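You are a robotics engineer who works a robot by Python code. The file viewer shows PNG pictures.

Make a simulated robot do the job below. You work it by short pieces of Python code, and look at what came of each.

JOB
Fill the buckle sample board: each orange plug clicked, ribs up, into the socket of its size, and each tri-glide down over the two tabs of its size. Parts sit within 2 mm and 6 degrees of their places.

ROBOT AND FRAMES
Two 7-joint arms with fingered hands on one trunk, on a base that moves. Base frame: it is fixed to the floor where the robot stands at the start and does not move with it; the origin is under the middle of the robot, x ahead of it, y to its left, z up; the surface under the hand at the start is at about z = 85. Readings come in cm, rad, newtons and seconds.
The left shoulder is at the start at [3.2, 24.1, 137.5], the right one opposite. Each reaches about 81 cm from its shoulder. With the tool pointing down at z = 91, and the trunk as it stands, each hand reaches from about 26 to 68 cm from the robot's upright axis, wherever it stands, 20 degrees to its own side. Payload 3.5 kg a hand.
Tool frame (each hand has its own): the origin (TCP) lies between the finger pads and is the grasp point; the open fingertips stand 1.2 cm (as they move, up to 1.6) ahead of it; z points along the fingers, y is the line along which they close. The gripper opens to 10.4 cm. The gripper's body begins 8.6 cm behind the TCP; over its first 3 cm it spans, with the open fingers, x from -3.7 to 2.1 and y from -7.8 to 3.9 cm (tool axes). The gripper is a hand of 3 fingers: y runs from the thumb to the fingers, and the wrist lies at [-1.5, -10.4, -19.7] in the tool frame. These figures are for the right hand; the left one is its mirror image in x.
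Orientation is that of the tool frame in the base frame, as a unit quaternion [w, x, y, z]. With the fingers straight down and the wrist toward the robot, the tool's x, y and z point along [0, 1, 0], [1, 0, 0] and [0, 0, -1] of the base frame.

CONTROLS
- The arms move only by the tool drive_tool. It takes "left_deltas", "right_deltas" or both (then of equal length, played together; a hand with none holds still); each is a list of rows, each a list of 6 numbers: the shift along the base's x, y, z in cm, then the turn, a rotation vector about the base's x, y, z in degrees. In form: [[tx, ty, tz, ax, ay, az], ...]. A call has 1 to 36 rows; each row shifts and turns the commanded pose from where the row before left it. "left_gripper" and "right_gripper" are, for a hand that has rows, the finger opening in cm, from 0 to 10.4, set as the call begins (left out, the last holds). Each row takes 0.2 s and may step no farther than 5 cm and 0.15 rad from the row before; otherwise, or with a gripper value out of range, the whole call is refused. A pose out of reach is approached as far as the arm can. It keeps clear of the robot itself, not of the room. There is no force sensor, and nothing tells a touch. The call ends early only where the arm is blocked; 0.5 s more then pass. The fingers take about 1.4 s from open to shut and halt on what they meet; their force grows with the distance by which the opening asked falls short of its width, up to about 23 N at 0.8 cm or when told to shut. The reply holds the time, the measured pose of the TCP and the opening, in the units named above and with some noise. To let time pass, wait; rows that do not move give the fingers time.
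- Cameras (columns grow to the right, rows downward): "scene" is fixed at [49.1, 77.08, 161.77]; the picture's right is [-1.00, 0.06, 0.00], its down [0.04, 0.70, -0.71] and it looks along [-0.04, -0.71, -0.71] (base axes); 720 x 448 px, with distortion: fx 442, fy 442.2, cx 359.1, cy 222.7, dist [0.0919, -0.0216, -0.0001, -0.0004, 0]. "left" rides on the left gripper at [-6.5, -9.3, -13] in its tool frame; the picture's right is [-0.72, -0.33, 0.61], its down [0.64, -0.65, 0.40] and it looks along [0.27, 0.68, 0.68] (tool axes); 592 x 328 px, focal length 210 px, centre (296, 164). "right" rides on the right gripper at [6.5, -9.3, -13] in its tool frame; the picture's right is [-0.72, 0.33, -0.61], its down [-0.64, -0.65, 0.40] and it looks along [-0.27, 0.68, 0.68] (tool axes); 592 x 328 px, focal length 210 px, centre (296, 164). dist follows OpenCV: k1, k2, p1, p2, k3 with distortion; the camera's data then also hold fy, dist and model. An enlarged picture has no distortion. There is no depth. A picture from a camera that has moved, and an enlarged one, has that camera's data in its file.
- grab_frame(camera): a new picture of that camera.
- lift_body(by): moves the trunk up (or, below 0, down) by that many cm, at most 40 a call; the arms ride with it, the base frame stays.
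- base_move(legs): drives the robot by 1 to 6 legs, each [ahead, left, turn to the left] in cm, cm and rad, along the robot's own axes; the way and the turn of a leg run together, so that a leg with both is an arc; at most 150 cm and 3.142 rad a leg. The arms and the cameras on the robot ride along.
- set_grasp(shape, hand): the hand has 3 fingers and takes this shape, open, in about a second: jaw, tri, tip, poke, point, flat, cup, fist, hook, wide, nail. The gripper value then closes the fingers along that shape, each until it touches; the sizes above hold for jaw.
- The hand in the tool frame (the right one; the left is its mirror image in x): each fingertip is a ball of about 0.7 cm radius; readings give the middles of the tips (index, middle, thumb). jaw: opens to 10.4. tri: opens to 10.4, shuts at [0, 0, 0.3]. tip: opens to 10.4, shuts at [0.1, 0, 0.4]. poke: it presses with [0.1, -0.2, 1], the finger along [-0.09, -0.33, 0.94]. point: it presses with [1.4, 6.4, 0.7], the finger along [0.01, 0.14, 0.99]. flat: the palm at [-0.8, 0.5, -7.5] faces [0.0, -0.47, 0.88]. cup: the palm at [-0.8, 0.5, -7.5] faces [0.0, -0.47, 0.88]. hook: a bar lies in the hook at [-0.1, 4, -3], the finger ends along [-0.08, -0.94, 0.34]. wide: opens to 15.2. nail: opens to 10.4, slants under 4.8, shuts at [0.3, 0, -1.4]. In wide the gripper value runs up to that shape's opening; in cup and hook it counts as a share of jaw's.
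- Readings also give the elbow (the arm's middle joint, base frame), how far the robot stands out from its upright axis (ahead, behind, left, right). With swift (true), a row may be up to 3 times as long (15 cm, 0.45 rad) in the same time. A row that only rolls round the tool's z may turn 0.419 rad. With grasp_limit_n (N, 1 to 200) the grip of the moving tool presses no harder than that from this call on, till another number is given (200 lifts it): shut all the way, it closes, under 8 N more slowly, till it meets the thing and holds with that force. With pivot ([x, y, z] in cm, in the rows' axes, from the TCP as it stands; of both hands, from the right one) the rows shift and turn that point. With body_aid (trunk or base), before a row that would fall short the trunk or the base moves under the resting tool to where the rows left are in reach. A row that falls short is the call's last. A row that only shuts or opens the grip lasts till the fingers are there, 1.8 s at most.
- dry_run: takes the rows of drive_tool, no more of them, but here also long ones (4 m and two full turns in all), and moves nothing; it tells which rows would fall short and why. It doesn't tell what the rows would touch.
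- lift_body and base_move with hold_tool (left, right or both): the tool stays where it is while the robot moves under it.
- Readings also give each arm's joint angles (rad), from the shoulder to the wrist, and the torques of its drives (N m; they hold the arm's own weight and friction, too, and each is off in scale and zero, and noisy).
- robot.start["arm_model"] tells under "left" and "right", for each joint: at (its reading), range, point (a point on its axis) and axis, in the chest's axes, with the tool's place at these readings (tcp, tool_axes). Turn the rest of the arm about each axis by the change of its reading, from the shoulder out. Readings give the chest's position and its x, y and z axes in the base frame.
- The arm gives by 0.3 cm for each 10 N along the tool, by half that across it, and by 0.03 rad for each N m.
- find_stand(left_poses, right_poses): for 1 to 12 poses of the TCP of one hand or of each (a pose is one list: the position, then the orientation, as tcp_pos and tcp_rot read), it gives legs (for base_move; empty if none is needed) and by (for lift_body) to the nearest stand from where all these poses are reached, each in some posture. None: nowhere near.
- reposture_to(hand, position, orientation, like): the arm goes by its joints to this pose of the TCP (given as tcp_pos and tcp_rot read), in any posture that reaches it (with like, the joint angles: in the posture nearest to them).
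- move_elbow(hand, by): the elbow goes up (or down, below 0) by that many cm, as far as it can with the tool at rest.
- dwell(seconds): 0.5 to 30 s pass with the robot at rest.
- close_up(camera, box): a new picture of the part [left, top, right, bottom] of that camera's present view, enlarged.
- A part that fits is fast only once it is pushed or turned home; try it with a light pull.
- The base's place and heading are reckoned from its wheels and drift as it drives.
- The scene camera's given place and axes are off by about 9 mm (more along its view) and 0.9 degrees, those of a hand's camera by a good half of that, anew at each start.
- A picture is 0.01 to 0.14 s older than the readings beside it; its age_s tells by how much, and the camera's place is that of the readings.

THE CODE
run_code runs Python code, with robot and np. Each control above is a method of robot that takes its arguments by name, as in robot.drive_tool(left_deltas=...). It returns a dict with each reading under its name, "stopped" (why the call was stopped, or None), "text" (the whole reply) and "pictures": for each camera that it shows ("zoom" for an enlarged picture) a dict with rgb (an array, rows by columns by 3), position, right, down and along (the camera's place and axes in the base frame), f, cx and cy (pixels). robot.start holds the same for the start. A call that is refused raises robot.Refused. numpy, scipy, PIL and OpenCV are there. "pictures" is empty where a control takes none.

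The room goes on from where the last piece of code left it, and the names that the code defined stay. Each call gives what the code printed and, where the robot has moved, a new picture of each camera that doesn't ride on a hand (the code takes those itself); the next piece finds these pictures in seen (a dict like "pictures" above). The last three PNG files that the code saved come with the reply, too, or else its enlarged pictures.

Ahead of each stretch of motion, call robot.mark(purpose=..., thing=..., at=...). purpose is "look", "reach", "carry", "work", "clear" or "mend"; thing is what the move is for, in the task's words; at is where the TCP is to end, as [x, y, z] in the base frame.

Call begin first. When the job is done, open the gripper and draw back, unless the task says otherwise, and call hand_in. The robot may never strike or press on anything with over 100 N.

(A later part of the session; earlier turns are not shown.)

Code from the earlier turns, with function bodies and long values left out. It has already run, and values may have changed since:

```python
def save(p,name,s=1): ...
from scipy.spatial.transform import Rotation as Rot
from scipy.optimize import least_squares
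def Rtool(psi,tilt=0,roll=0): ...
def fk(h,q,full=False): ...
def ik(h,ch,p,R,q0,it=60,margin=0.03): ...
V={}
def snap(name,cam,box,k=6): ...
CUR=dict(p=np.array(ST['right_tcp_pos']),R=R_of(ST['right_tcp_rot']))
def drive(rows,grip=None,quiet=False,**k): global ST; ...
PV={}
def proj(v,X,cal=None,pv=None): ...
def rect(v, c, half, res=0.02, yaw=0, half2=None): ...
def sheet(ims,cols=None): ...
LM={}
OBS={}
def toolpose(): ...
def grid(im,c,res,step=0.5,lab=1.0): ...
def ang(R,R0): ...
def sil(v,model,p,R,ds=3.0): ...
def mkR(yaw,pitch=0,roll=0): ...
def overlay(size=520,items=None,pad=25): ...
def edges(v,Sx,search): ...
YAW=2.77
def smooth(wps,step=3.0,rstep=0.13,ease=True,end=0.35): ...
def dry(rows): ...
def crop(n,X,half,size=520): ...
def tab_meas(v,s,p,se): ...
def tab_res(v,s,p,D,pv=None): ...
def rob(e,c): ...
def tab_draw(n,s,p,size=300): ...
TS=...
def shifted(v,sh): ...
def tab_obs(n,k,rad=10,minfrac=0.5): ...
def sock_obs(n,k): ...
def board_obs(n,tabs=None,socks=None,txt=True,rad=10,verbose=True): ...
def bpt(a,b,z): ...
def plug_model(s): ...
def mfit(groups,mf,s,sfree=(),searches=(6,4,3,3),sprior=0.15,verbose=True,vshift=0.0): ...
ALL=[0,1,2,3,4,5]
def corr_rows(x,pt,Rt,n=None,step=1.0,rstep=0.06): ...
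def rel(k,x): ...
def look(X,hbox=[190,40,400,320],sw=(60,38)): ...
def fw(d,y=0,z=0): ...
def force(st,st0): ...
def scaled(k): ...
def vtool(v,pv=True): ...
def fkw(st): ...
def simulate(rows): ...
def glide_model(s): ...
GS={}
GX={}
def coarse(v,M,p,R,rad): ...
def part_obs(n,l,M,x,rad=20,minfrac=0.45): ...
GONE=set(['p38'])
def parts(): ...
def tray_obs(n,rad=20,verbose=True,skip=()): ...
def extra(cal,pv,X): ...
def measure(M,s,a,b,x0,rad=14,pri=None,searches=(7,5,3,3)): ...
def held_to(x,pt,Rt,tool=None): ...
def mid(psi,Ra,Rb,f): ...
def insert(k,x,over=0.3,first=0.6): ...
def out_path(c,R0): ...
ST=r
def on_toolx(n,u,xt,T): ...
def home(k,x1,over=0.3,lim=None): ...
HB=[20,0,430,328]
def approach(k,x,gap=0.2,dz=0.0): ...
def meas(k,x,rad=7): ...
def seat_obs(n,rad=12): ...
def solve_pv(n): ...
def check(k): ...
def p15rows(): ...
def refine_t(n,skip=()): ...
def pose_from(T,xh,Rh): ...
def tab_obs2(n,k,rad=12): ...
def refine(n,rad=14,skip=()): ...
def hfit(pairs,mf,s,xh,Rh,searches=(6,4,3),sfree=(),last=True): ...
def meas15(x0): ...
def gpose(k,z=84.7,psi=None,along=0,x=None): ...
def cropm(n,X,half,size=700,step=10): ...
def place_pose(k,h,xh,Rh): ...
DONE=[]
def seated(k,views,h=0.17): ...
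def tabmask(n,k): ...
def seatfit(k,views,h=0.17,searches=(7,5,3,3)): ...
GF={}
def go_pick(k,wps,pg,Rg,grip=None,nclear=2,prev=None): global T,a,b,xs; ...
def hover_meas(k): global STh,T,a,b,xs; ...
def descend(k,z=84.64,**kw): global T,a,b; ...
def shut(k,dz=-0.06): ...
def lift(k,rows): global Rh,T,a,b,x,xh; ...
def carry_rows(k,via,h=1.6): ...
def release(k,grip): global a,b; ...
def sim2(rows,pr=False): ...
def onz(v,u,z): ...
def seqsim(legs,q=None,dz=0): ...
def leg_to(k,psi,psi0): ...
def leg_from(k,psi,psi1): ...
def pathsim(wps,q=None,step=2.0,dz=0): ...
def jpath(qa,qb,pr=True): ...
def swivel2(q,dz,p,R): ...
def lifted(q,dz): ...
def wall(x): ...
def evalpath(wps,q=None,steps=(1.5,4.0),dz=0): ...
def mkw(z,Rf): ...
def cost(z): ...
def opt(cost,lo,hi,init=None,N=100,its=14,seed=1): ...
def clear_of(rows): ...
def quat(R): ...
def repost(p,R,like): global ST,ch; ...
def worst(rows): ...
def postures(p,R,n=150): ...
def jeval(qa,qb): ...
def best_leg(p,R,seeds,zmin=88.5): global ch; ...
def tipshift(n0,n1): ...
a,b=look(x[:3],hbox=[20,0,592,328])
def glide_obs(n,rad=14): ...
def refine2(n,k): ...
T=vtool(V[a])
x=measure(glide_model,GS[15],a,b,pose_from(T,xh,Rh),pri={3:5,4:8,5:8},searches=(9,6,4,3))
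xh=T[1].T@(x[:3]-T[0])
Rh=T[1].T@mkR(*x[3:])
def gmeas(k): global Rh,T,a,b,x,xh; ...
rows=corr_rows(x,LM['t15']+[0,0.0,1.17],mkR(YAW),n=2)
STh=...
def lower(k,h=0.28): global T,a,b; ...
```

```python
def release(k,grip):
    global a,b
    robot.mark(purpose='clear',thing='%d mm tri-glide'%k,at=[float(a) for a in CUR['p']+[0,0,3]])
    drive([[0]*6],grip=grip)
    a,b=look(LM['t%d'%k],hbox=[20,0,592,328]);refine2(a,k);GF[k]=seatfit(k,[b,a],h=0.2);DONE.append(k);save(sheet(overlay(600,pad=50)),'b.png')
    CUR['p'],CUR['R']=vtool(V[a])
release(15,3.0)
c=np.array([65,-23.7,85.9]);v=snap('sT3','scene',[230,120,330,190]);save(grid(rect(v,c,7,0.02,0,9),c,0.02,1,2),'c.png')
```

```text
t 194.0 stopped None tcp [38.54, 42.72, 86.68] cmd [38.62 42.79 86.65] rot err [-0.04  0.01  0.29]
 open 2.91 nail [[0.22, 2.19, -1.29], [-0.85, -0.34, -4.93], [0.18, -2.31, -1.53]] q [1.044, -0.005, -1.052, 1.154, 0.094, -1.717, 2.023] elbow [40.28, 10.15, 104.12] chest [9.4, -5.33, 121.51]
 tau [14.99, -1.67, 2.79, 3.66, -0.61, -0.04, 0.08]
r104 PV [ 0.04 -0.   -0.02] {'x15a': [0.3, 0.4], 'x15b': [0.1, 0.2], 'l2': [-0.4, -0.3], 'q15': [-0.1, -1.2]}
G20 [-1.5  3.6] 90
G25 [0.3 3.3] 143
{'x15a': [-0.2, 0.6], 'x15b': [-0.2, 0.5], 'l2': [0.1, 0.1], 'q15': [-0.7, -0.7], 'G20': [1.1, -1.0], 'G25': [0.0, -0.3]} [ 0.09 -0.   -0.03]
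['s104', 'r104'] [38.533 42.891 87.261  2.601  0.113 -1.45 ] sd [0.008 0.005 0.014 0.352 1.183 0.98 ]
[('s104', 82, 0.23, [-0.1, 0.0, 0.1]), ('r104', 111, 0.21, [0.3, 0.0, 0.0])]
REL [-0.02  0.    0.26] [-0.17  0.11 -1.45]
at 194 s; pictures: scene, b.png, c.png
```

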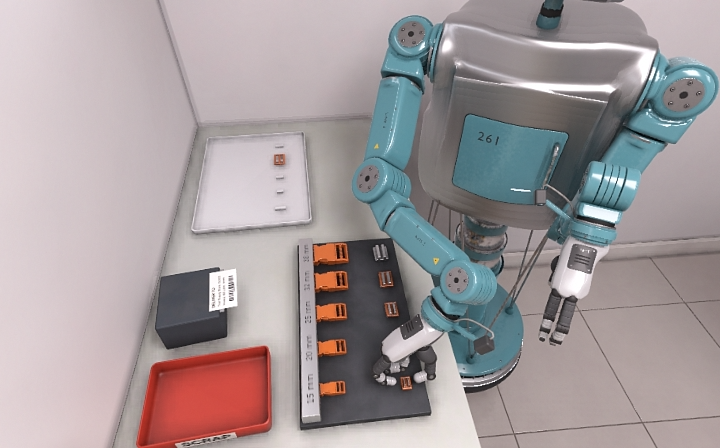

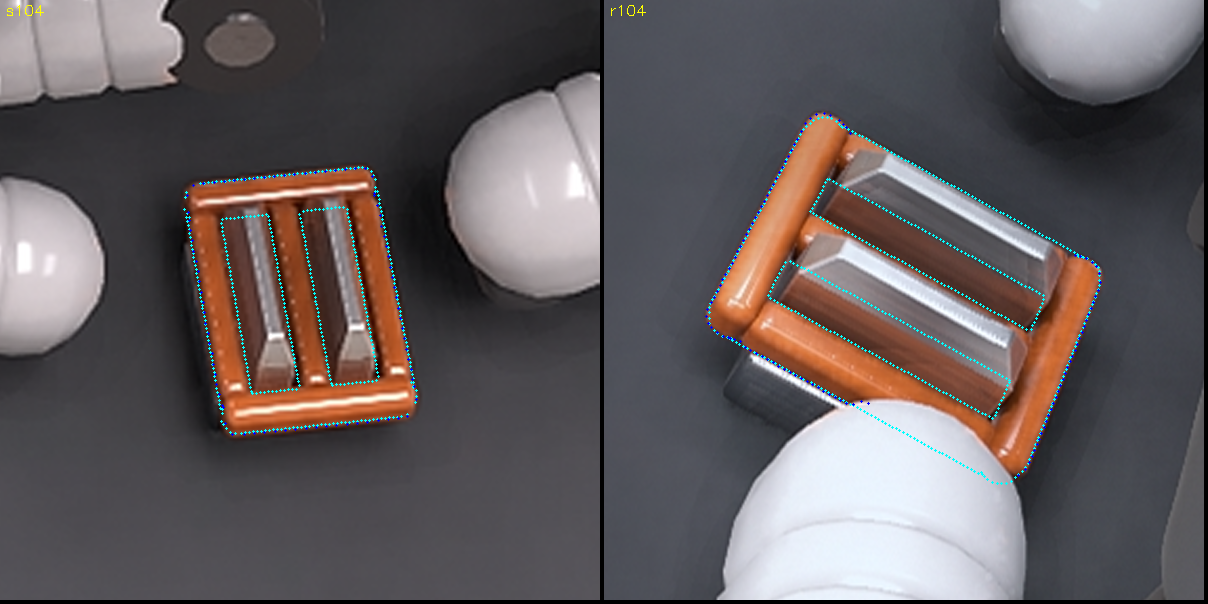

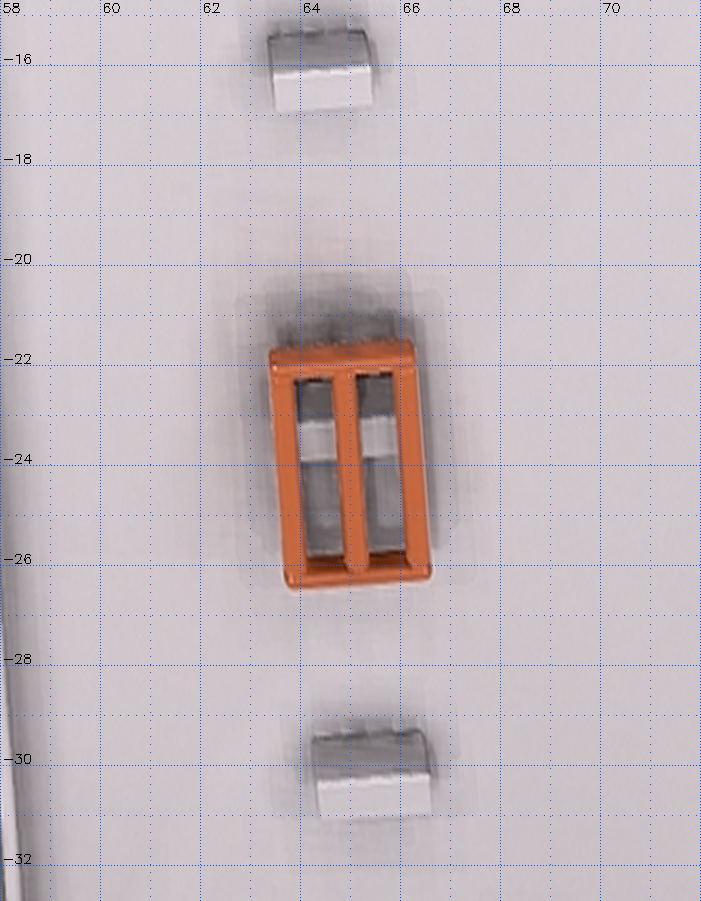

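```python
ch=(np.array(ST['chest position']),np.array(ST['chest axes']).T)
for nm,base,seed in (('narrow',2.8,[1.45,0.55,-1.95,2.35,0.8,-1.95,2.9]),('long',92.8,[1.3,1.2,-1.9,2.46,0.3,-0.95,1.15])):
    for tl in (0,6,11,16):
        ax=np.array([np.cos(np.radians(base)),np.sin(np.radians(base)),0]);R=Rot.from_rotvec(ax*np.radians(tl)).as_matrix()@Rtool(base)
        for z in (88.2,86.6):
            q,ok=ik('right',ch,[LM['t38'][0],LM['t38'][1],z],R,seed,margin=0.01);print(nm,tl,z,ok,q.round(2),(ch[1]@fk('right',q,True)[2][3]+ch[0]).round(0))
pg,Rg=gpose(38,85.4,psi=94.1)
for e,q in postures(pg,Rg,120)[::3]: print('  ',e.round(0),q.round(2))
```

```text
narrow 0 88.2 True [ 1.48  0.57 -1.93  2.33  0.97 -2.    2.9 ] [ 56.   4. 115.]
narrow 0 86.6 True [ 1.44  0.57 -1.94  2.3   0.91 -1.99  2.89] [ 56.   3. 114.]
narrow 6 88.2 True [ 1.47  0.6  -1.96  2.4   0.85 -2.    2.98] [ 56.   3. 114.]
narrow 6 86.6 True [ 1.42  0.6  -1.97  2.37  0.8  -1.98  2.96] [ 56.   3. 113.]
narrow 11 88.2 False [ 1.43  0.65 -1.96  2.45  0.73 -2.    2.99] [ 57.   2. 114.]
narrow 11 86.6 False [ 1.38  0.63 -1.98  2.41  0.67 -2.    2.99] [ 57.   1. 112.]
narrow 16 88.2 False [ 1.38  0.7  -1.96  2.49  0.59 -2.    2.99] [ 58.  -0. 113.]
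narrow 16 86.6 False [ 1.32  0.68 -1.97  2.45  0.53 -2.    2.99] [ 57.  -0. 111.]
long 0 88.2 False [ 1.36  1.24 -1.87  2.5   0.41 -0.95  1.13] [ 62. -15. 116.]
long 0 86.6 True [ 1.31  1.22 -1.89  2.48  0.33 -0.94  1.17] [ 62. -15. 116.]
long 6 88.2 True [ 1.38  1.3  -1.88  2.47  0.49 -0.8   1.1 ] [ 62. -17. 117.]
long 6 86.6 True [ 1.33  1.28 -1.89  2.44  0.42 -0.78  1.13] [ 62. -16. 116.]
long 11 88.2 True [ 1.39  1.33 -1.89  2.43  0.59 -0.68  1.05] [ 62. -18. 118.]
long 11 86.6 True [ 1.35  1.31 -1.9   2.4   0.52 -0.65  1.08] [ 62. -17. 117.]
long 16 88.2 True [ 1.41  1.36 -1.91  2.38  0.71 -0.56  0.97] [ 62. -19. 118.]
long 16 86.6 True [ 1.37  1.33 -1.92  2.35  0.64 -0.53  1.01] [ 62. -18. 117.]
   [ 41. -30.  97.] [-0.31  0.42  1.45  1.64 -1.93  1.98  1.67]
   [ 41. -30.  98.] [-0.34  0.42  1.43  1.64  1.25 -1.94 -1.46]
   [ 40. -34. 100.] [-0.51  0.45  1.34  1.64  1.41 -1.78 -1.42]
   [ 40. -38. 105.] [-0.76  0.52  1.23  1.64 -1.52  1.54  1.74]
   [ 41. -41. 110.] [ 2.12  2.53 -2.02  1.64  1.86 -1.28 -1.44]
   [ 41. -41. 111.] [ 2.1   2.53 -2.02  1.64  1.87 -1.27 -1.45]
   [ 41. -41. 112.] [-1.08  0.63  1.1   1.64  1.91 -1.23 -1.46]
   [ 41. -41. 112.] [ 2.05  2.5  -2.04  1.64  1.92 -1.21 -1.47]
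   [ 41. -41. 113.] [ 2.02  2.49 -2.05  1.64 -1.2   1.19  1.66]
   [ 42. -41. 113.] [ 2.    2.48 -2.06  1.64  1.97 -1.17 -1.49]
   [ 61.  -8. 114.] [1.37 0.82 2.13 1.64 1.86 1.92 0.07]
   [ 62.  -9. 117.] [1.54 0.89 2.13 1.64 1.73 1.78 0.04]
   [ 44. -41. 119.] [ 1.74  2.37 -2.12  1.64 -0.89  0.96  1.51]
   [ 62. -11. 120.] [1.72 0.96 2.12 1.64 1.61 1.65 0.03]
   [ 62. -16. 126.] [2.17 1.09 2.   1.64 1.36 1.36 0.05]
   [ 49. -38. 126.] [ 1.29  2.19 -2.12  1.64 -0.3   0.75  1.11]
   [ 62. -16. 126.] [2.22 1.1  1.98 1.64 1.34 1.33 0.06]
   [ 50. -37. 127.] [ 1.19  2.16 -2.1   1.64 -0.17  0.74  1.01]
   [ 61. -20. 128.] [2.55 1.15 1.84 1.64 1.18 1.18 0.11]
   [ 60. -21. 129.] [2.74 1.16 1.74 1.64 1.09 1.1  0.15]
   [ 60. -22. 129.] [2.8  1.17 1.71 1.64 1.06 1.08 0.16]
   [ 60. -22. 129.] [ 2.84  1.17  1.69  1.64 -2.1  -1.07 -2.97]
   [ 59. -23. 130.] [ 2.94  1.17  1.64  1.64 -2.14 -1.03 -2.95]
   [ 55. -31. 130.] [ 0.61  2.02 -1.91  1.64 -2.66 -0.79 -2.62]
   [ 56. -30. 130.] [ 0.54  2.01 -1.88  1.64  0.54  0.81  0.49]
   [ 56. -30. 130.] [ 0.52  2.   -1.87  1.64  0.55  0.81  0.47]
   [ 57. -29. 130.] [ 0.39  1.99 -1.81  1.64 -2.49 -0.84 -2.73]
   [ 57. -29. 130.] [ 0.37  1.99 -1.8   1.64 -2.48 -0.85 -2.74]
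at 194 s; pictures: none, as the robot has not moved
```

```python
p0,R0=CUR['p'].copy(),CUR['R'].copy()
def gpose38(z,x=None):
    x=np.r_[LM['gB'],GX[38][3:]] if x is None else x
    R=Rtool(x[3]+90);p=x[:3]-R@np.array([0.1,0.0,0]);p[2]=z;return p,R
pg,Rg=gpose38(87.4);print(pg)
G=np.array([62,3,93.0])
rows=smooth([(p0+[0,0,1.6],R0,1.6),(p0+[1.5,-1.5,4.5],R0,3.5),([52,24,92.5],Rtool(35),4.8),(G,Rtool(75),4.8)],rstep=0.148);print(worst(rows));sim2(rows)
if dry(rows) and min(worst(rows))>9:
    drive(rows[:2],quiet=True)
    robot.mark(purpose='reach',thing='38 mm tri-glide',at=[float(a) for a in pg])
    drive(rows[2:],grip=4.7)
    for pb in ([pg[0],pg[1],91.0],[pg[0],pg[1]+8,92.0]):
        print(pb);L=best_leg(pb,Rg,[[0.5,2.1,-1.75,1.8,0.5,0.8,0.5],[0.2,2.1,-1.55,1.8,0.8,0.85,0.3],[-0.05,2.15,-1.45,1.8,0.95,0.9,0.2]],zmin=89)
```

```text
[ 65.06 -23.69  87.4 ]
[np.float64(53.4), np.float64(53.0), np.float64(50.5), np.float64(47.4), np.float64(43.9), np.float64(40.1), np.float64(35.5), np.float64(29.4), np.float64(23.1), np.float64(17.4), np.float64(12.8), np.float64(9.6)]
12 elbow end [ 56.8 -27.4 132. ] min y -27.4 max x 60.9 [ 0.43  2.01 -0.99  2.23  0.91 -0.22  0.79] True
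12 rows: every row is in reach
t 197.3 stopped None tcp [62.28, 3.11, 93.34] cmd [62.  3. 93.] rot err [-0.34  0.04 -0.17]
 open 4.81 nail [[0.04, 3.09, -1.38], [-0.91, -0.4, -4.7], [0.02, -3.2, -1.4]] q [0.45, 2.007, -0.995, 2.227, 1.005, -0.234, 0.695] elbow [56.75, -27.66, 132.01] chest [9.47, -5.39, 121.76]
 tau [3.72, 12.03, 3.97, -0.75, 0.02, 0.33, 0.05]
[np.float64(65.06011633826925), np.float64(-23.6864597272768), 91.0]
30.6 [ 0.45  2.16 -1.79  1.73  0.49  0.85  0.55] [89.9 14.   4.9 29.1]
32.7 [ 0.13  2.13 -1.68  1.73  0.76  0.97  0.36] [88.3 16.1  1.4 28.9]
37.1 [-0.08  2.12 -1.6   1.73  0.91  1.06  0.26] [87.5 16.1  1.6 29.2]
[np.float64(65.06011633826925), np.float64(-15.686459727276802), 92.0]
20.4 [ 0.1   2.21 -1.43  1.9   0.76  0.76  0.48] [90.4 16.1  1.4 20. ]
20.4 [-0.11  2.23 -1.37  1.9   0.93  0.86  0.35] [89.8 16.1  1.  20.2]
21.5 [ 0.38  2.19 -1.53  1.9   0.47  0.66  0.71] [91.5 15.5  4.5 20.2]
at 197 s; pictures: scene
```

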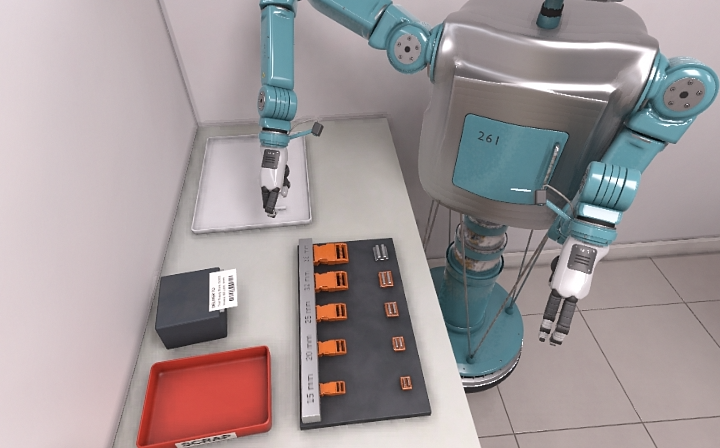

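```python
pb=[pg[0],pg[1]+0.3,91.0];L=best_leg(pb,Rg,[[0.45,2.16,-1.79,1.73,0.49,0.85,0.55]],zmin=89)
repost(pb,Rg,L[0][0]);rows=smooth([(pg+[0,0,1.3],Rg,2.3),(pg,Rg,1.4)])
if clear_of(rows)>9 and dry(rows):
    drive(rows);STh=ST
    a,b=look(LM['gB'],hbox=HB);T=vtool(V[a]);print(T[0],pg)
    s=dict(GS[38]);s['t']=0.39
    xs,s=mfit([[['sT3',a],np.r_[LM['gB'],GX[38][3:]],[0,1,2,3],{2:0.06}]],glide_model,s,sfree=['L','W','t','rw','bw','cw'],searches=(14,8,6,4,3,3),vshift=0.4,sprior=0.04);save(sheet(overlay(700,pad=90)),'b.png')
    save(crop(b,LM['gB'],120,700),'c.png')
```

```text
30.2 [ 0.45  2.16 -1.78  1.74  0.49  0.85  0.56] [89.9 14.   4.9 28.8]
t 199.2 stopped None tcp [65.17, -23.43, 90.98] cmd [ 65.06 -23.39  91.  ] rot err [ 0.11  0.   -0.09]
 open 4.81 nail [[0.04, 3.09, -1.38], [-0.91, -0.4, -4.7], [0.02, -3.2, -1.4]] q [0.449, 2.168, -1.775, 1.733, 0.492, 0.857, 0.562] elbow [53.69, -29.83, 134.91] chest [9.6, -5.26, 121.51]
 tau [-1.04, 13.53, 0.85, -2.01, 0.19, 0.31, 0.12]
[(np.float64(13.6), 0, [55.0, -30.0, 132.0]), (np.float64(13.6), 0, [55.0, -30.0, 132.0])]
2 rows: every row is in reach
t 200.1 stopped None tcp [65.07, -23.58, 87.29] cmd [ 65.06 -23.69  87.4 ] rot err [ 0.    0.   -0.09]
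 open 4.81 nail [[0.04, 3.09, -1.38], [-0.91, -0.4, -4.7], [0.02, -3.2, -1.4]] q [0.494, 2.059, -1.838, 1.672, 0.527, 0.827, 0.506] elbow [55.13, -30.02, 131.84] chest [9.6, -5.27, 121.51]
 tau [-0.57, 14.76, 0.65, -1.82, 0.19, 0.34, 0.08]
[ 65.24 -23.49  87.32] [ 65.06 -23.69  87.4 ]
['sT3', 'r105'] [ 64.987 -23.558  86.231   4.099   0.      0.   ] sd [0.008 0.012 0.016 0.088]
{'L': 4.521, 'W': 2.966, 't': 0.381, 'rw': 0.331, 'bw': 0.485, 'cw': 0.503}
[('sT3', 163, 0.19, [-0.2, 1.2, 0.0]), ('r105', 559, 0.28, [0.0, 0.3, 0.2])]
at 200 s; pictures: scene, b.png, c.png
```

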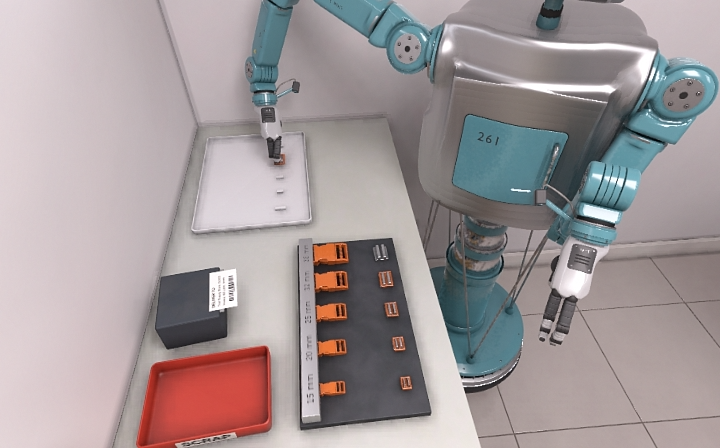

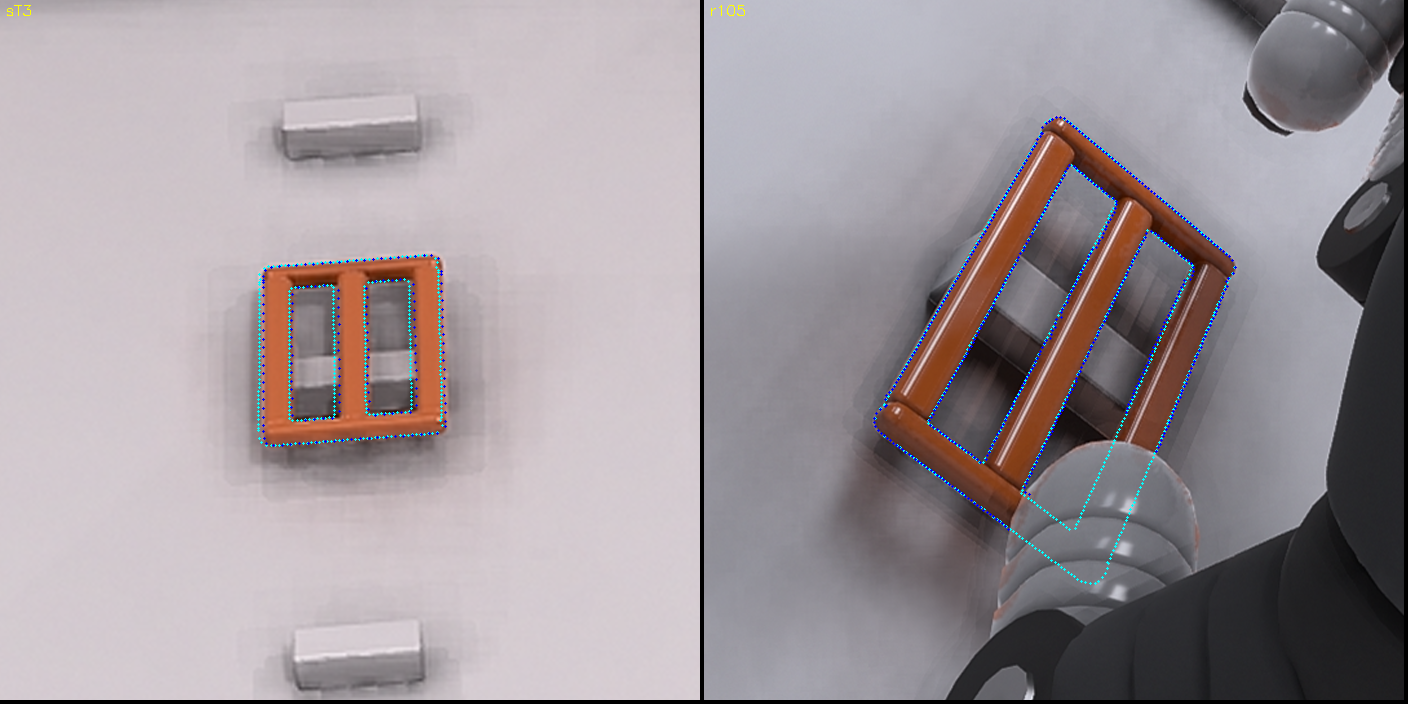

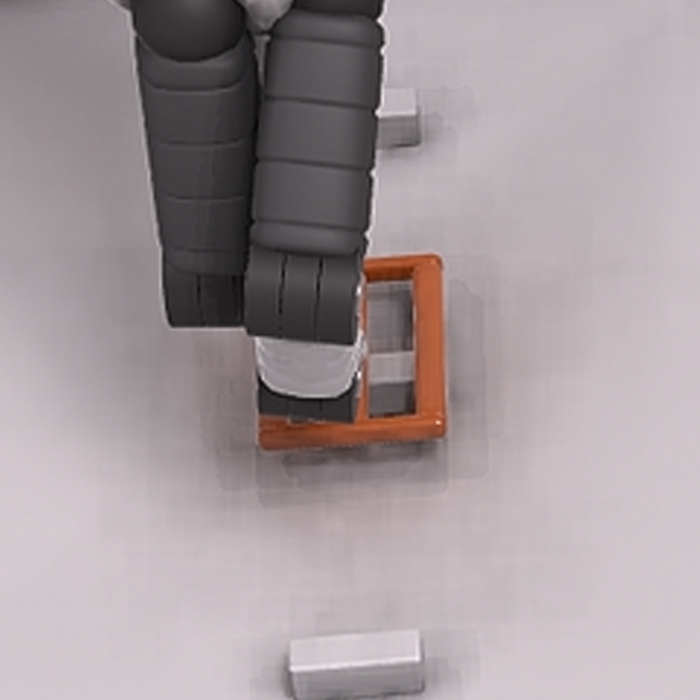

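```python
GS[38]=s;xg=xs[0].copy();GX[38]=xg.copy()
Rt=Rtool(xg[3]+90);pt=xg[:3]-Rt@np.array([0.1,-0.06,-0.72]);d=pt-T[0];rv=ang(Rt,T[1]);print(pt,d,rv)
robot.mark(purpose='reach',thing='38 mm tri-glide',at=[float(a) for a in pt])
drive([list(np.r_[d[:2],d[2]*0.5,rv]),[0,0,d[2]*0.32,0,0,0],[0,0,d[2]*0.18,0,0,0]])
def handfit(k,x0,pri={2:0.3,3:3,4:3,5:3},searches=(14,8,6,4,3)):
    global a,b,T,x,xh,Rh
    a,b=look(x0[:3],hbox=HB);T=vtool(V[a]);xs,_=mfit([[[a],x0,ALL,pri]],glide_model,GS[k],searches=searches,vshift=0.2);x=xs[0]
    xh=T[1].T@(x[:3]-T[0]);Rh=T[1].T@mkR(*x[3:]);print('tool',T[0],'seat',np.round(xh,3));save(sheet(overlay(750,pad=80)+[crop(b,x[:3],110,750)]),'b.png')
handfit(38,xg);print(force(ST,STh))
```

```text
[ 65.08 -23.49  85.51] [-0.16 -0.   -1.81] [-0.12 -0.13  0.07]
t 201.0 stopped None tcp [64.91, -23.7, 85.55] cmd [ 64.9  -23.69  85.59] rot err [ 0.12  0.13 -0.16]
 open 4.81 nail [[0.04, 3.09, -1.38], [-0.91, -0.4, -4.7], [0.02, -3.2, -1.4]] q [0.52, 2.014, -1.874, 1.651, 0.553, 0.81, 0.473] elbow [55.61, -30.07, 130.68] chest [9.6, -5.27, 121.51]
 tau [-0.11, 13.71, 0.2, -2.24, 0.25, 0.41, 0.05]
['r106'] [ 64.922 -23.576  86.246   4.082  -0.148  -0.486] sd [0.013 0.028 0.033 0.115 0.311 0.186]
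[('r106', 612, 0.43, [0.7, -0.0, 0.0])]
tool [ 65.   -23.49  85.61] seat [ 0.09 -0.08 -0.63]
[ 0.04  0.42 -1.17]
at 201 s; pictures: scene, b.png
```

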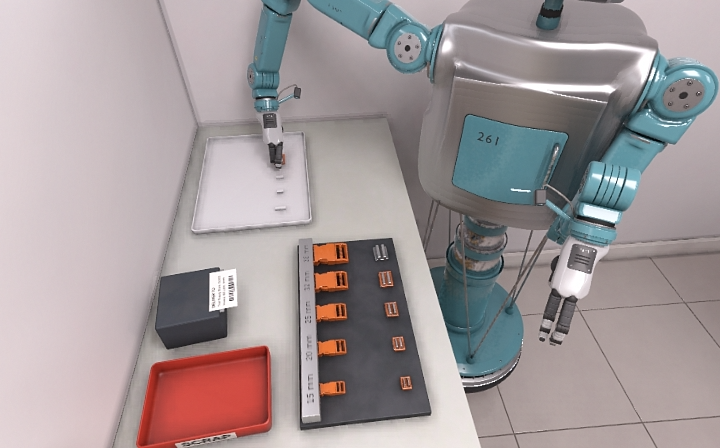

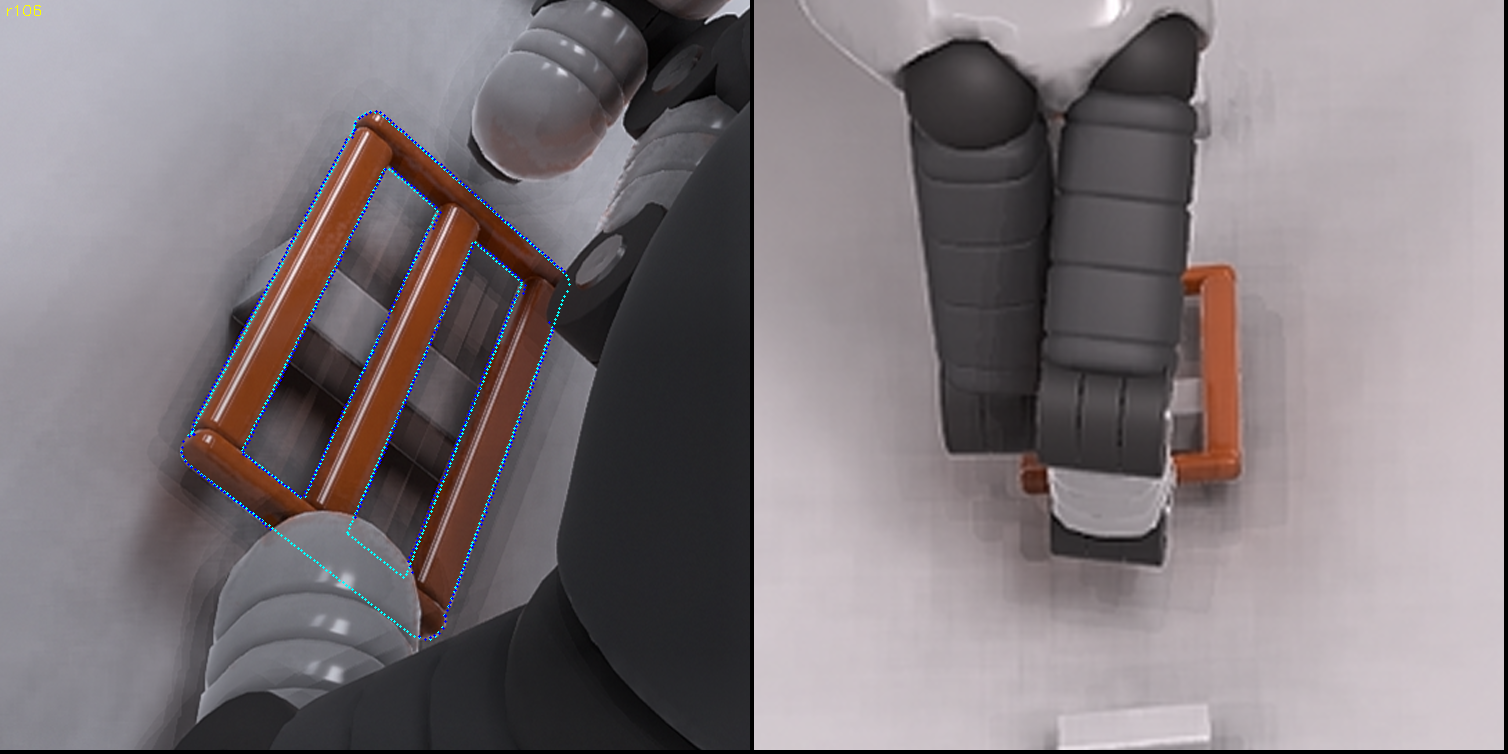

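```python
drive([[0,0,-0.1,0,0,0]],quiet=True);drive([[0]*6],grip=0,grasp_limit_n=5);handfit(38,x)
```

```text
t 202.5 stopped None tcp [64.96, -23.65, 85.63] cmd [ 64.9  -23.69  85.49] rot err [ 0.12  0.13 -0.16]
 open 3.97 nail [[0.21, 2.67, -1.38], [-0.94, -0.33, -5.12], [0.13, -2.8, -1.44]] q [0.52, 2.012, -1.876, 1.649, 0.553, 0.81, 0.471] elbow [55.48, -30.1, 130.41] chest [9.59, -5.27, 121.51]
 tau [-0.88, 13.48, 0.17, -2.01, 0.13, 0.29, 0.06]
['r107'] [ 64.873 -23.57   86.272   4.77   -0.172  -0.67 ] sd [0.014 0.03  0.035 0.117 0.318 0.192]
[('r107', 575, 0.39, [0.7, -0.0, 0.0])]
tool [ 65.   -23.5   85.57] seat [ 0.13 -0.06 -0.71]
at 203 s; pictures: scene, b.png
```

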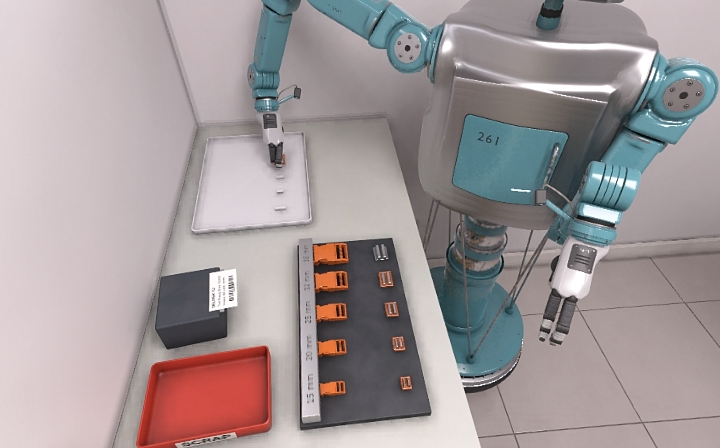

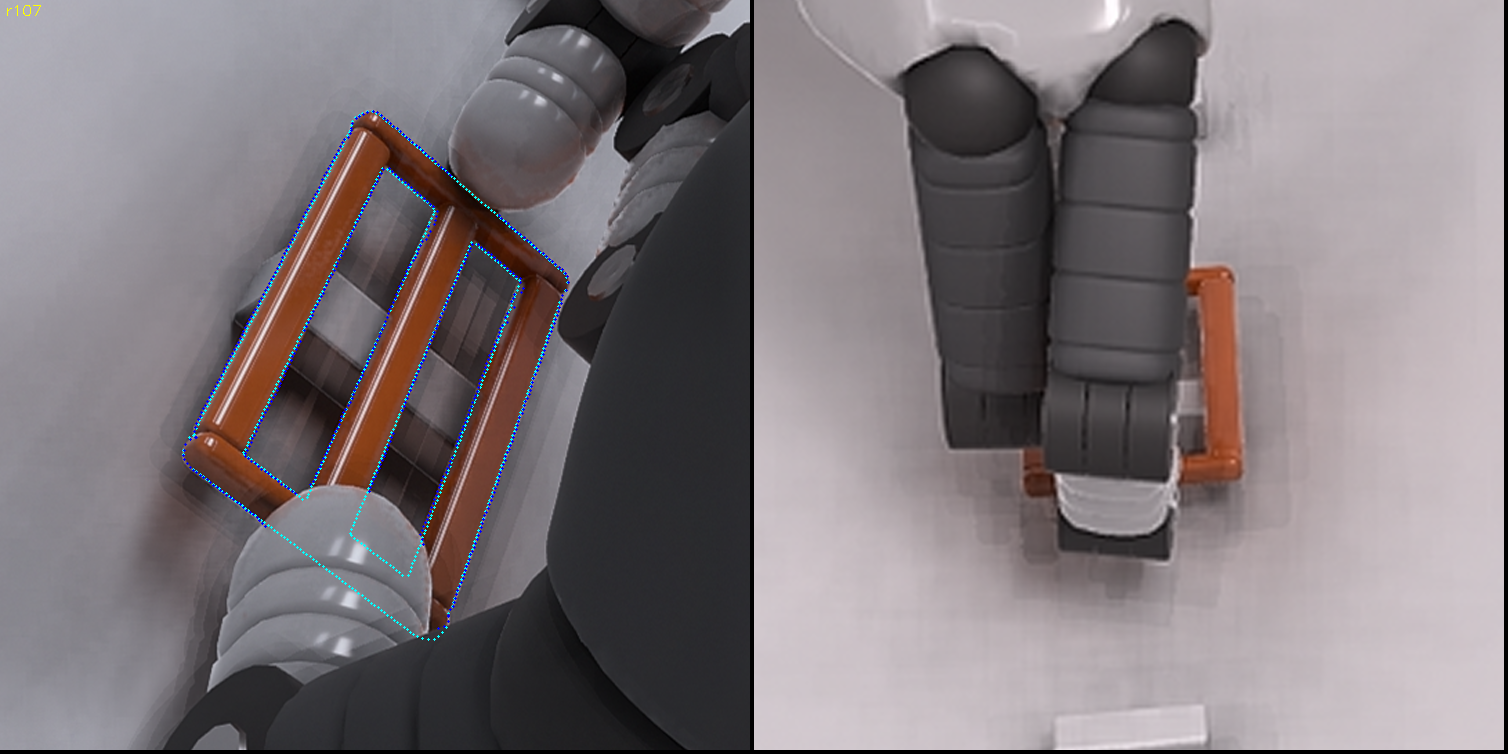

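```python
GONE.add('gB')
robot.mark(purpose='carry',thing='38 mm tri-glide',at=[float(a) for a in LM['t38']+[0,0,-0.4]])
drive([[0,0,0.8,0,0,0]]*2);handfit(38,x+[0,0,1.55,0,0,0],pri={2:0.3,3:4,4:10,5:4},searches=(20,14,8,6,4,3))
```

```text
t 203.4 stopped None tcp [64.93, -23.64, 87.3] cmd [ 64.9  -23.69  87.09] rot err [ 0.12  0.24 -0.05]
 open 3.96 nail [[0.15, 2.75, -1.42], [-0.85, -0.32, -5.71], [0.13, -2.8, -1.44]] q [0.496, 2.059, -1.841, 1.679, 0.532, 0.82, 0.499] elbow [54.99, -30.14, 132.13] chest [9.6, -5.27, 121.51]
 tau [-0.36, 14.31, 0.22, -2.07, 0.25, 0.51, 0.04]
['r108'] [ 64.912 -23.58   87.78    3.871  -5.944  -0.79 ] sd [0.011 0.024 0.029 0.09  0.316 0.164]
[('r108', 581, 0.33, [-0.4, -0.0, -0.0])]
tool [ 64.99 -23.51  87.12] seat [ 0.09 -0.07 -0.67]
at 203 s; pictures: scene, b.png
```

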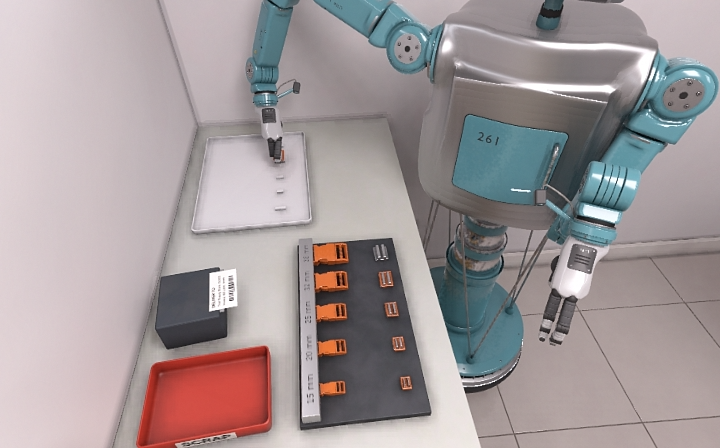

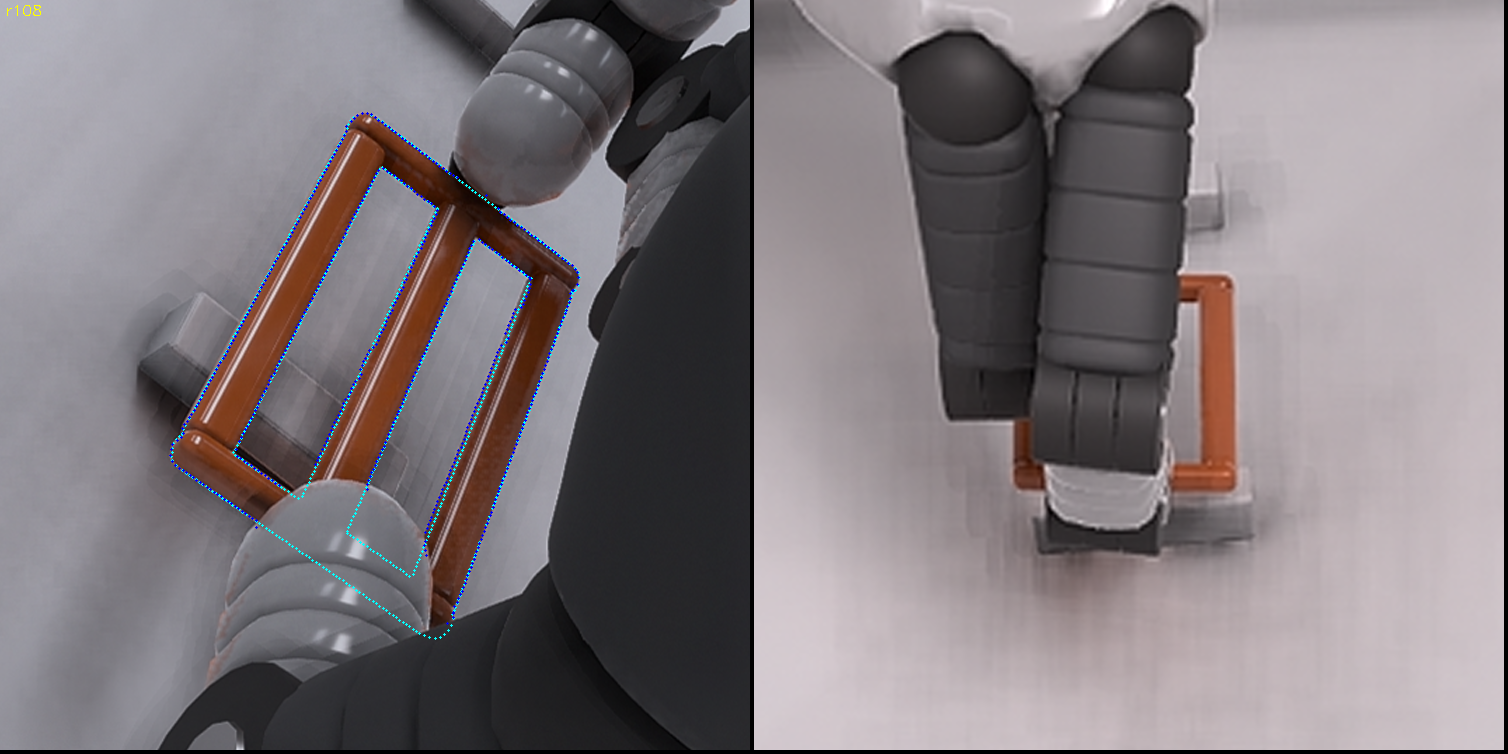

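```python
ch=(np.array(ST['chest position']),np.array(ST['chest axes']).T)
CUR['p'],CUR['R']=T[0].copy(),T[1].copy();R0=CUR['R'].copy();ph,Rp=place_pose(38,1.55,xh,Rh);print(ph,ang(Rp,Rtool(92.8)))
tail=[([58,11,91.3],mid(0,R0,Rp,0.6),4.5),([46.5,14.5,90.3],Rp,4.0),(ph+[0.5,0.2,0.9],Rp,2.5),(ph,Rp,1.0)]
rows=smooth([(T[0]+[0,0.5,2.3],R0,1.6),([63.5,-10,91.3],mid(0,R0,Rp,0.1),4.0),([62,3,91.5],mid(0,R0,Rp,0.3),4.5)]+tail)
dry(rows+[[0,0,-1.4,0,0,0]]);sim2(rows,True);print(worst(rows))
```

```text
[40.06 12.99 87.88] [0.48 6.05 0.34]
18 rows: every row is in reach
[ 65.  -23.2  88.6] [ 54.8 -30.  133.2] [ 67.3 -33.5 108.3] [ 0.47  2.1  -1.81  1.72  0.52  0.82  0.52] True
[ 64.8 -21.3  89.7] [ 54.5 -29.6 134.3] [ 67.1 -31.6 109.4] [ 0.45  2.14 -1.73  1.78  0.5   0.78  0.56] True
[ 64.4 -17.5  90.2] [ 54.5 -28.9 135.1] [ 66.7 -27.8 109.9] [ 0.41  2.16 -1.62  1.88  0.5   0.68  0.62] True
[ 63.9 -13.8  90.8] [ 54.7 -28.1 135.6] [ 66.4 -24.1 110.5] [ 0.37  2.17 -1.49  1.95  0.5   0.58  0.69] True
[ 63.5 -10.   91.3] [ 55.1 -27.1 135.9] [ 66.  -20.3 111. ] [ 0.32  2.17 -1.36  2.01  0.5   0.49  0.76] True
[63.  -5.7 91.4] [ 56.1 -25.8 135.5] [ 65.6 -16.1 111. ] [ 0.25  2.15 -1.19  2.05  0.5   0.39  0.85] True
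[62.5 -1.5 91.4] [ 57.2 -24.  135. ] [ 65.2 -11.8 111.1] [ 0.13  2.12 -0.99  2.07  0.49  0.3   0.95] True
[62.   2.8 91.5] [ 58.3 -21.6 134.4] [ 64.9  -7.5 111.1] [-0.02  2.1  -0.76  2.06  0.49  0.23  1.05] True
[60.2  6.7 91.4] [ 59.2 -19.4 133.8] [ 63.3  -3.7 111. ] [-0.17  2.1  -0.55  2.09  0.51  0.13  1.12] True
[58.2 10.5 91.3] [ 59.9 -16.8 133.1] [ 61.6   0.1 110.8] [-0.35  2.11 -0.32  2.09  0.55  0.05  1.18] True
[54.8 12.  91. ] [ 60.5 -16.5 131.8] [ 58.4   1.5 110.5] [-0.42  2.07 -0.19  2.17  0.56 -0.08  1.19] True
[51.2 13.1 90.7] [ 61.1 -16.2 129.9] [ 55.    2.6 110.1] [-0.52  2.02 -0.02  2.25  0.55 -0.23  1.2 ] True
[47.5 14.2 90.4] [ 61.8 -15.2 127.7] [ 51.6   3.7 109.7] [-0.71  1.99  0.2   2.32  0.52 -0.38  1.26] True
[44.9 14.1 89.9] [ 62.1 -14.4 126.1] [ 49.    3.6 109.2] [-0.86  1.97  0.35  2.38  0.44 -0.49  1.33] True
[42.6 13.6 89.3] [ 62.3 -13.6 124.8] [ 46.7   3.1 108.6] [-0.99  1.98  0.45  2.43  0.35 -0.58  1.41] True
[40.5 13.2 88.7] [ 62.4 -12.2 123.8] [ 44.7   2.7 108. ] [-1.1   2.01  0.53  2.48  0.26 -0.67  1.5 ] True
[40.1 13.  87.9] [ 62.3 -11.  123.8] [ 44.2   2.5 107.2] [-1.12  2.06  0.5   2.47  0.18 -0.69  1.59] True
17 elbow end [ 62.3 -11.  123.8] min y -30.0 max x 62.4 [-1.12  2.06  0.5   2.47  0.18 -0.69  1.59] True
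[np.float64(2.5), np.float64(2.6), np.float64(2.9), np.float64(3.5), np.float64(4.5), np.float64(6.0), np.float64(8.1), np.float64(10.7), np.float64(13.2), np.float64(16.2), np.float64(17.3), np.float64(18.5), np.float64(20.2), np.float64(20.7), np.float64(20.8), np.float64(20.8), np.float64(20.5)]
at 203 s; pictures: scene
```

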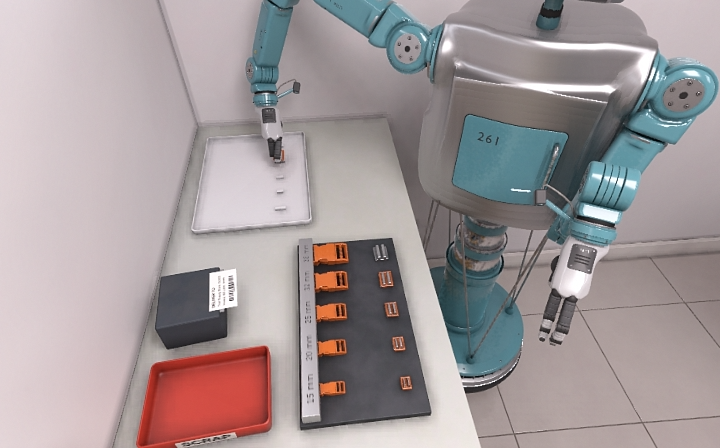

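```python
drive(rows)
def gmeas38():
    global a,b,T,x,xh,Rh
    x0=pose_from(toolpose(),xh,Rh)
    a,b=look(x0[:3],hbox=[20,0,592,328]);refine2(a,38);T=vtool(V[a])
    xs,_=mfit([[[b,a],pose_from(T,xh,Rh),ALL,{2:0.1,3:4,4:6,5:4}]],glide_model,GS[38],searches=(10,7,5,3,3),vshift=0.2);x=xs[0]
    xh=T[1].T@(x[:3]-T[0]);Rh=T[1].T@mkR(*x[3:])
    print('tool',T[0],'seat',np.round(xh,3),'REL',np.round(mkR(YAW).T@(x[:3]-LM['t38']),3),np.round(x[3:]-[YAW,0,0],2))
    save(sheet(overlay(700,pad=60)),'b.png');save(sheet([tab_draw(n,TS[38],LM['t38'],700) for n in (b,a)]),'c.png')
gmeas38()
```

```text
t 207.3 stopped None tcp [40.03, 12.65, 87.94] cmd [40.06 12.99 87.88] rot err [-0.15 -0.2   0.19]
 open 3.96 nail [[0.15, 2.75, -1.42], [-0.85, -0.32, -5.71], [0.13, -2.8, -1.44]] q [-1.114, 2.049, 0.487, 2.475, 0.18, -0.682, 1.58] elbow [62.44, -11.05, 123.93] chest [9.62, -5.25, 121.52]
 tau [8.75, 2.67, 2.88, 2.14, -0.26, 0.14, 0.05]
r109 PV [-0.02  0.01  0.01] {'x38a': [0.1, 0.1], 'x38b': [-0.1, 0.3], 'q38': [-0.5, -2.8]}
G32 [1.3 2.1] 76
G25 [ 1.  -0.3] 66
{'x38a': [0.3, 0.2], 'x38b': [-0.0, 0.3], 'q38': [0.0, -2.6], 'G32': [-0.4, -1.3], 'G25': [-0.4, 1.0]} [-0.05  0.    0.03]
['s109', 'r109'] [40.072 12.559 88.503  2.912 -2.445 -0.728] sd [0.007 0.019 0.024 0.079 0.296 0.141]
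[('s109', 35, 3.67, [-0.1, -0.0, 0.0]), ('r109', 594, 0.21, [-0.1, -0.0, -0.0])]
tool [40.1  12.67 87.8 ] seat [ 0.1 -0.1 -0.7] REL [ 0.01 -0.35  1.5 ] [ 0.14 -2.45 -0.73]
at 207 s; pictures: scene, b.png, c.png
```

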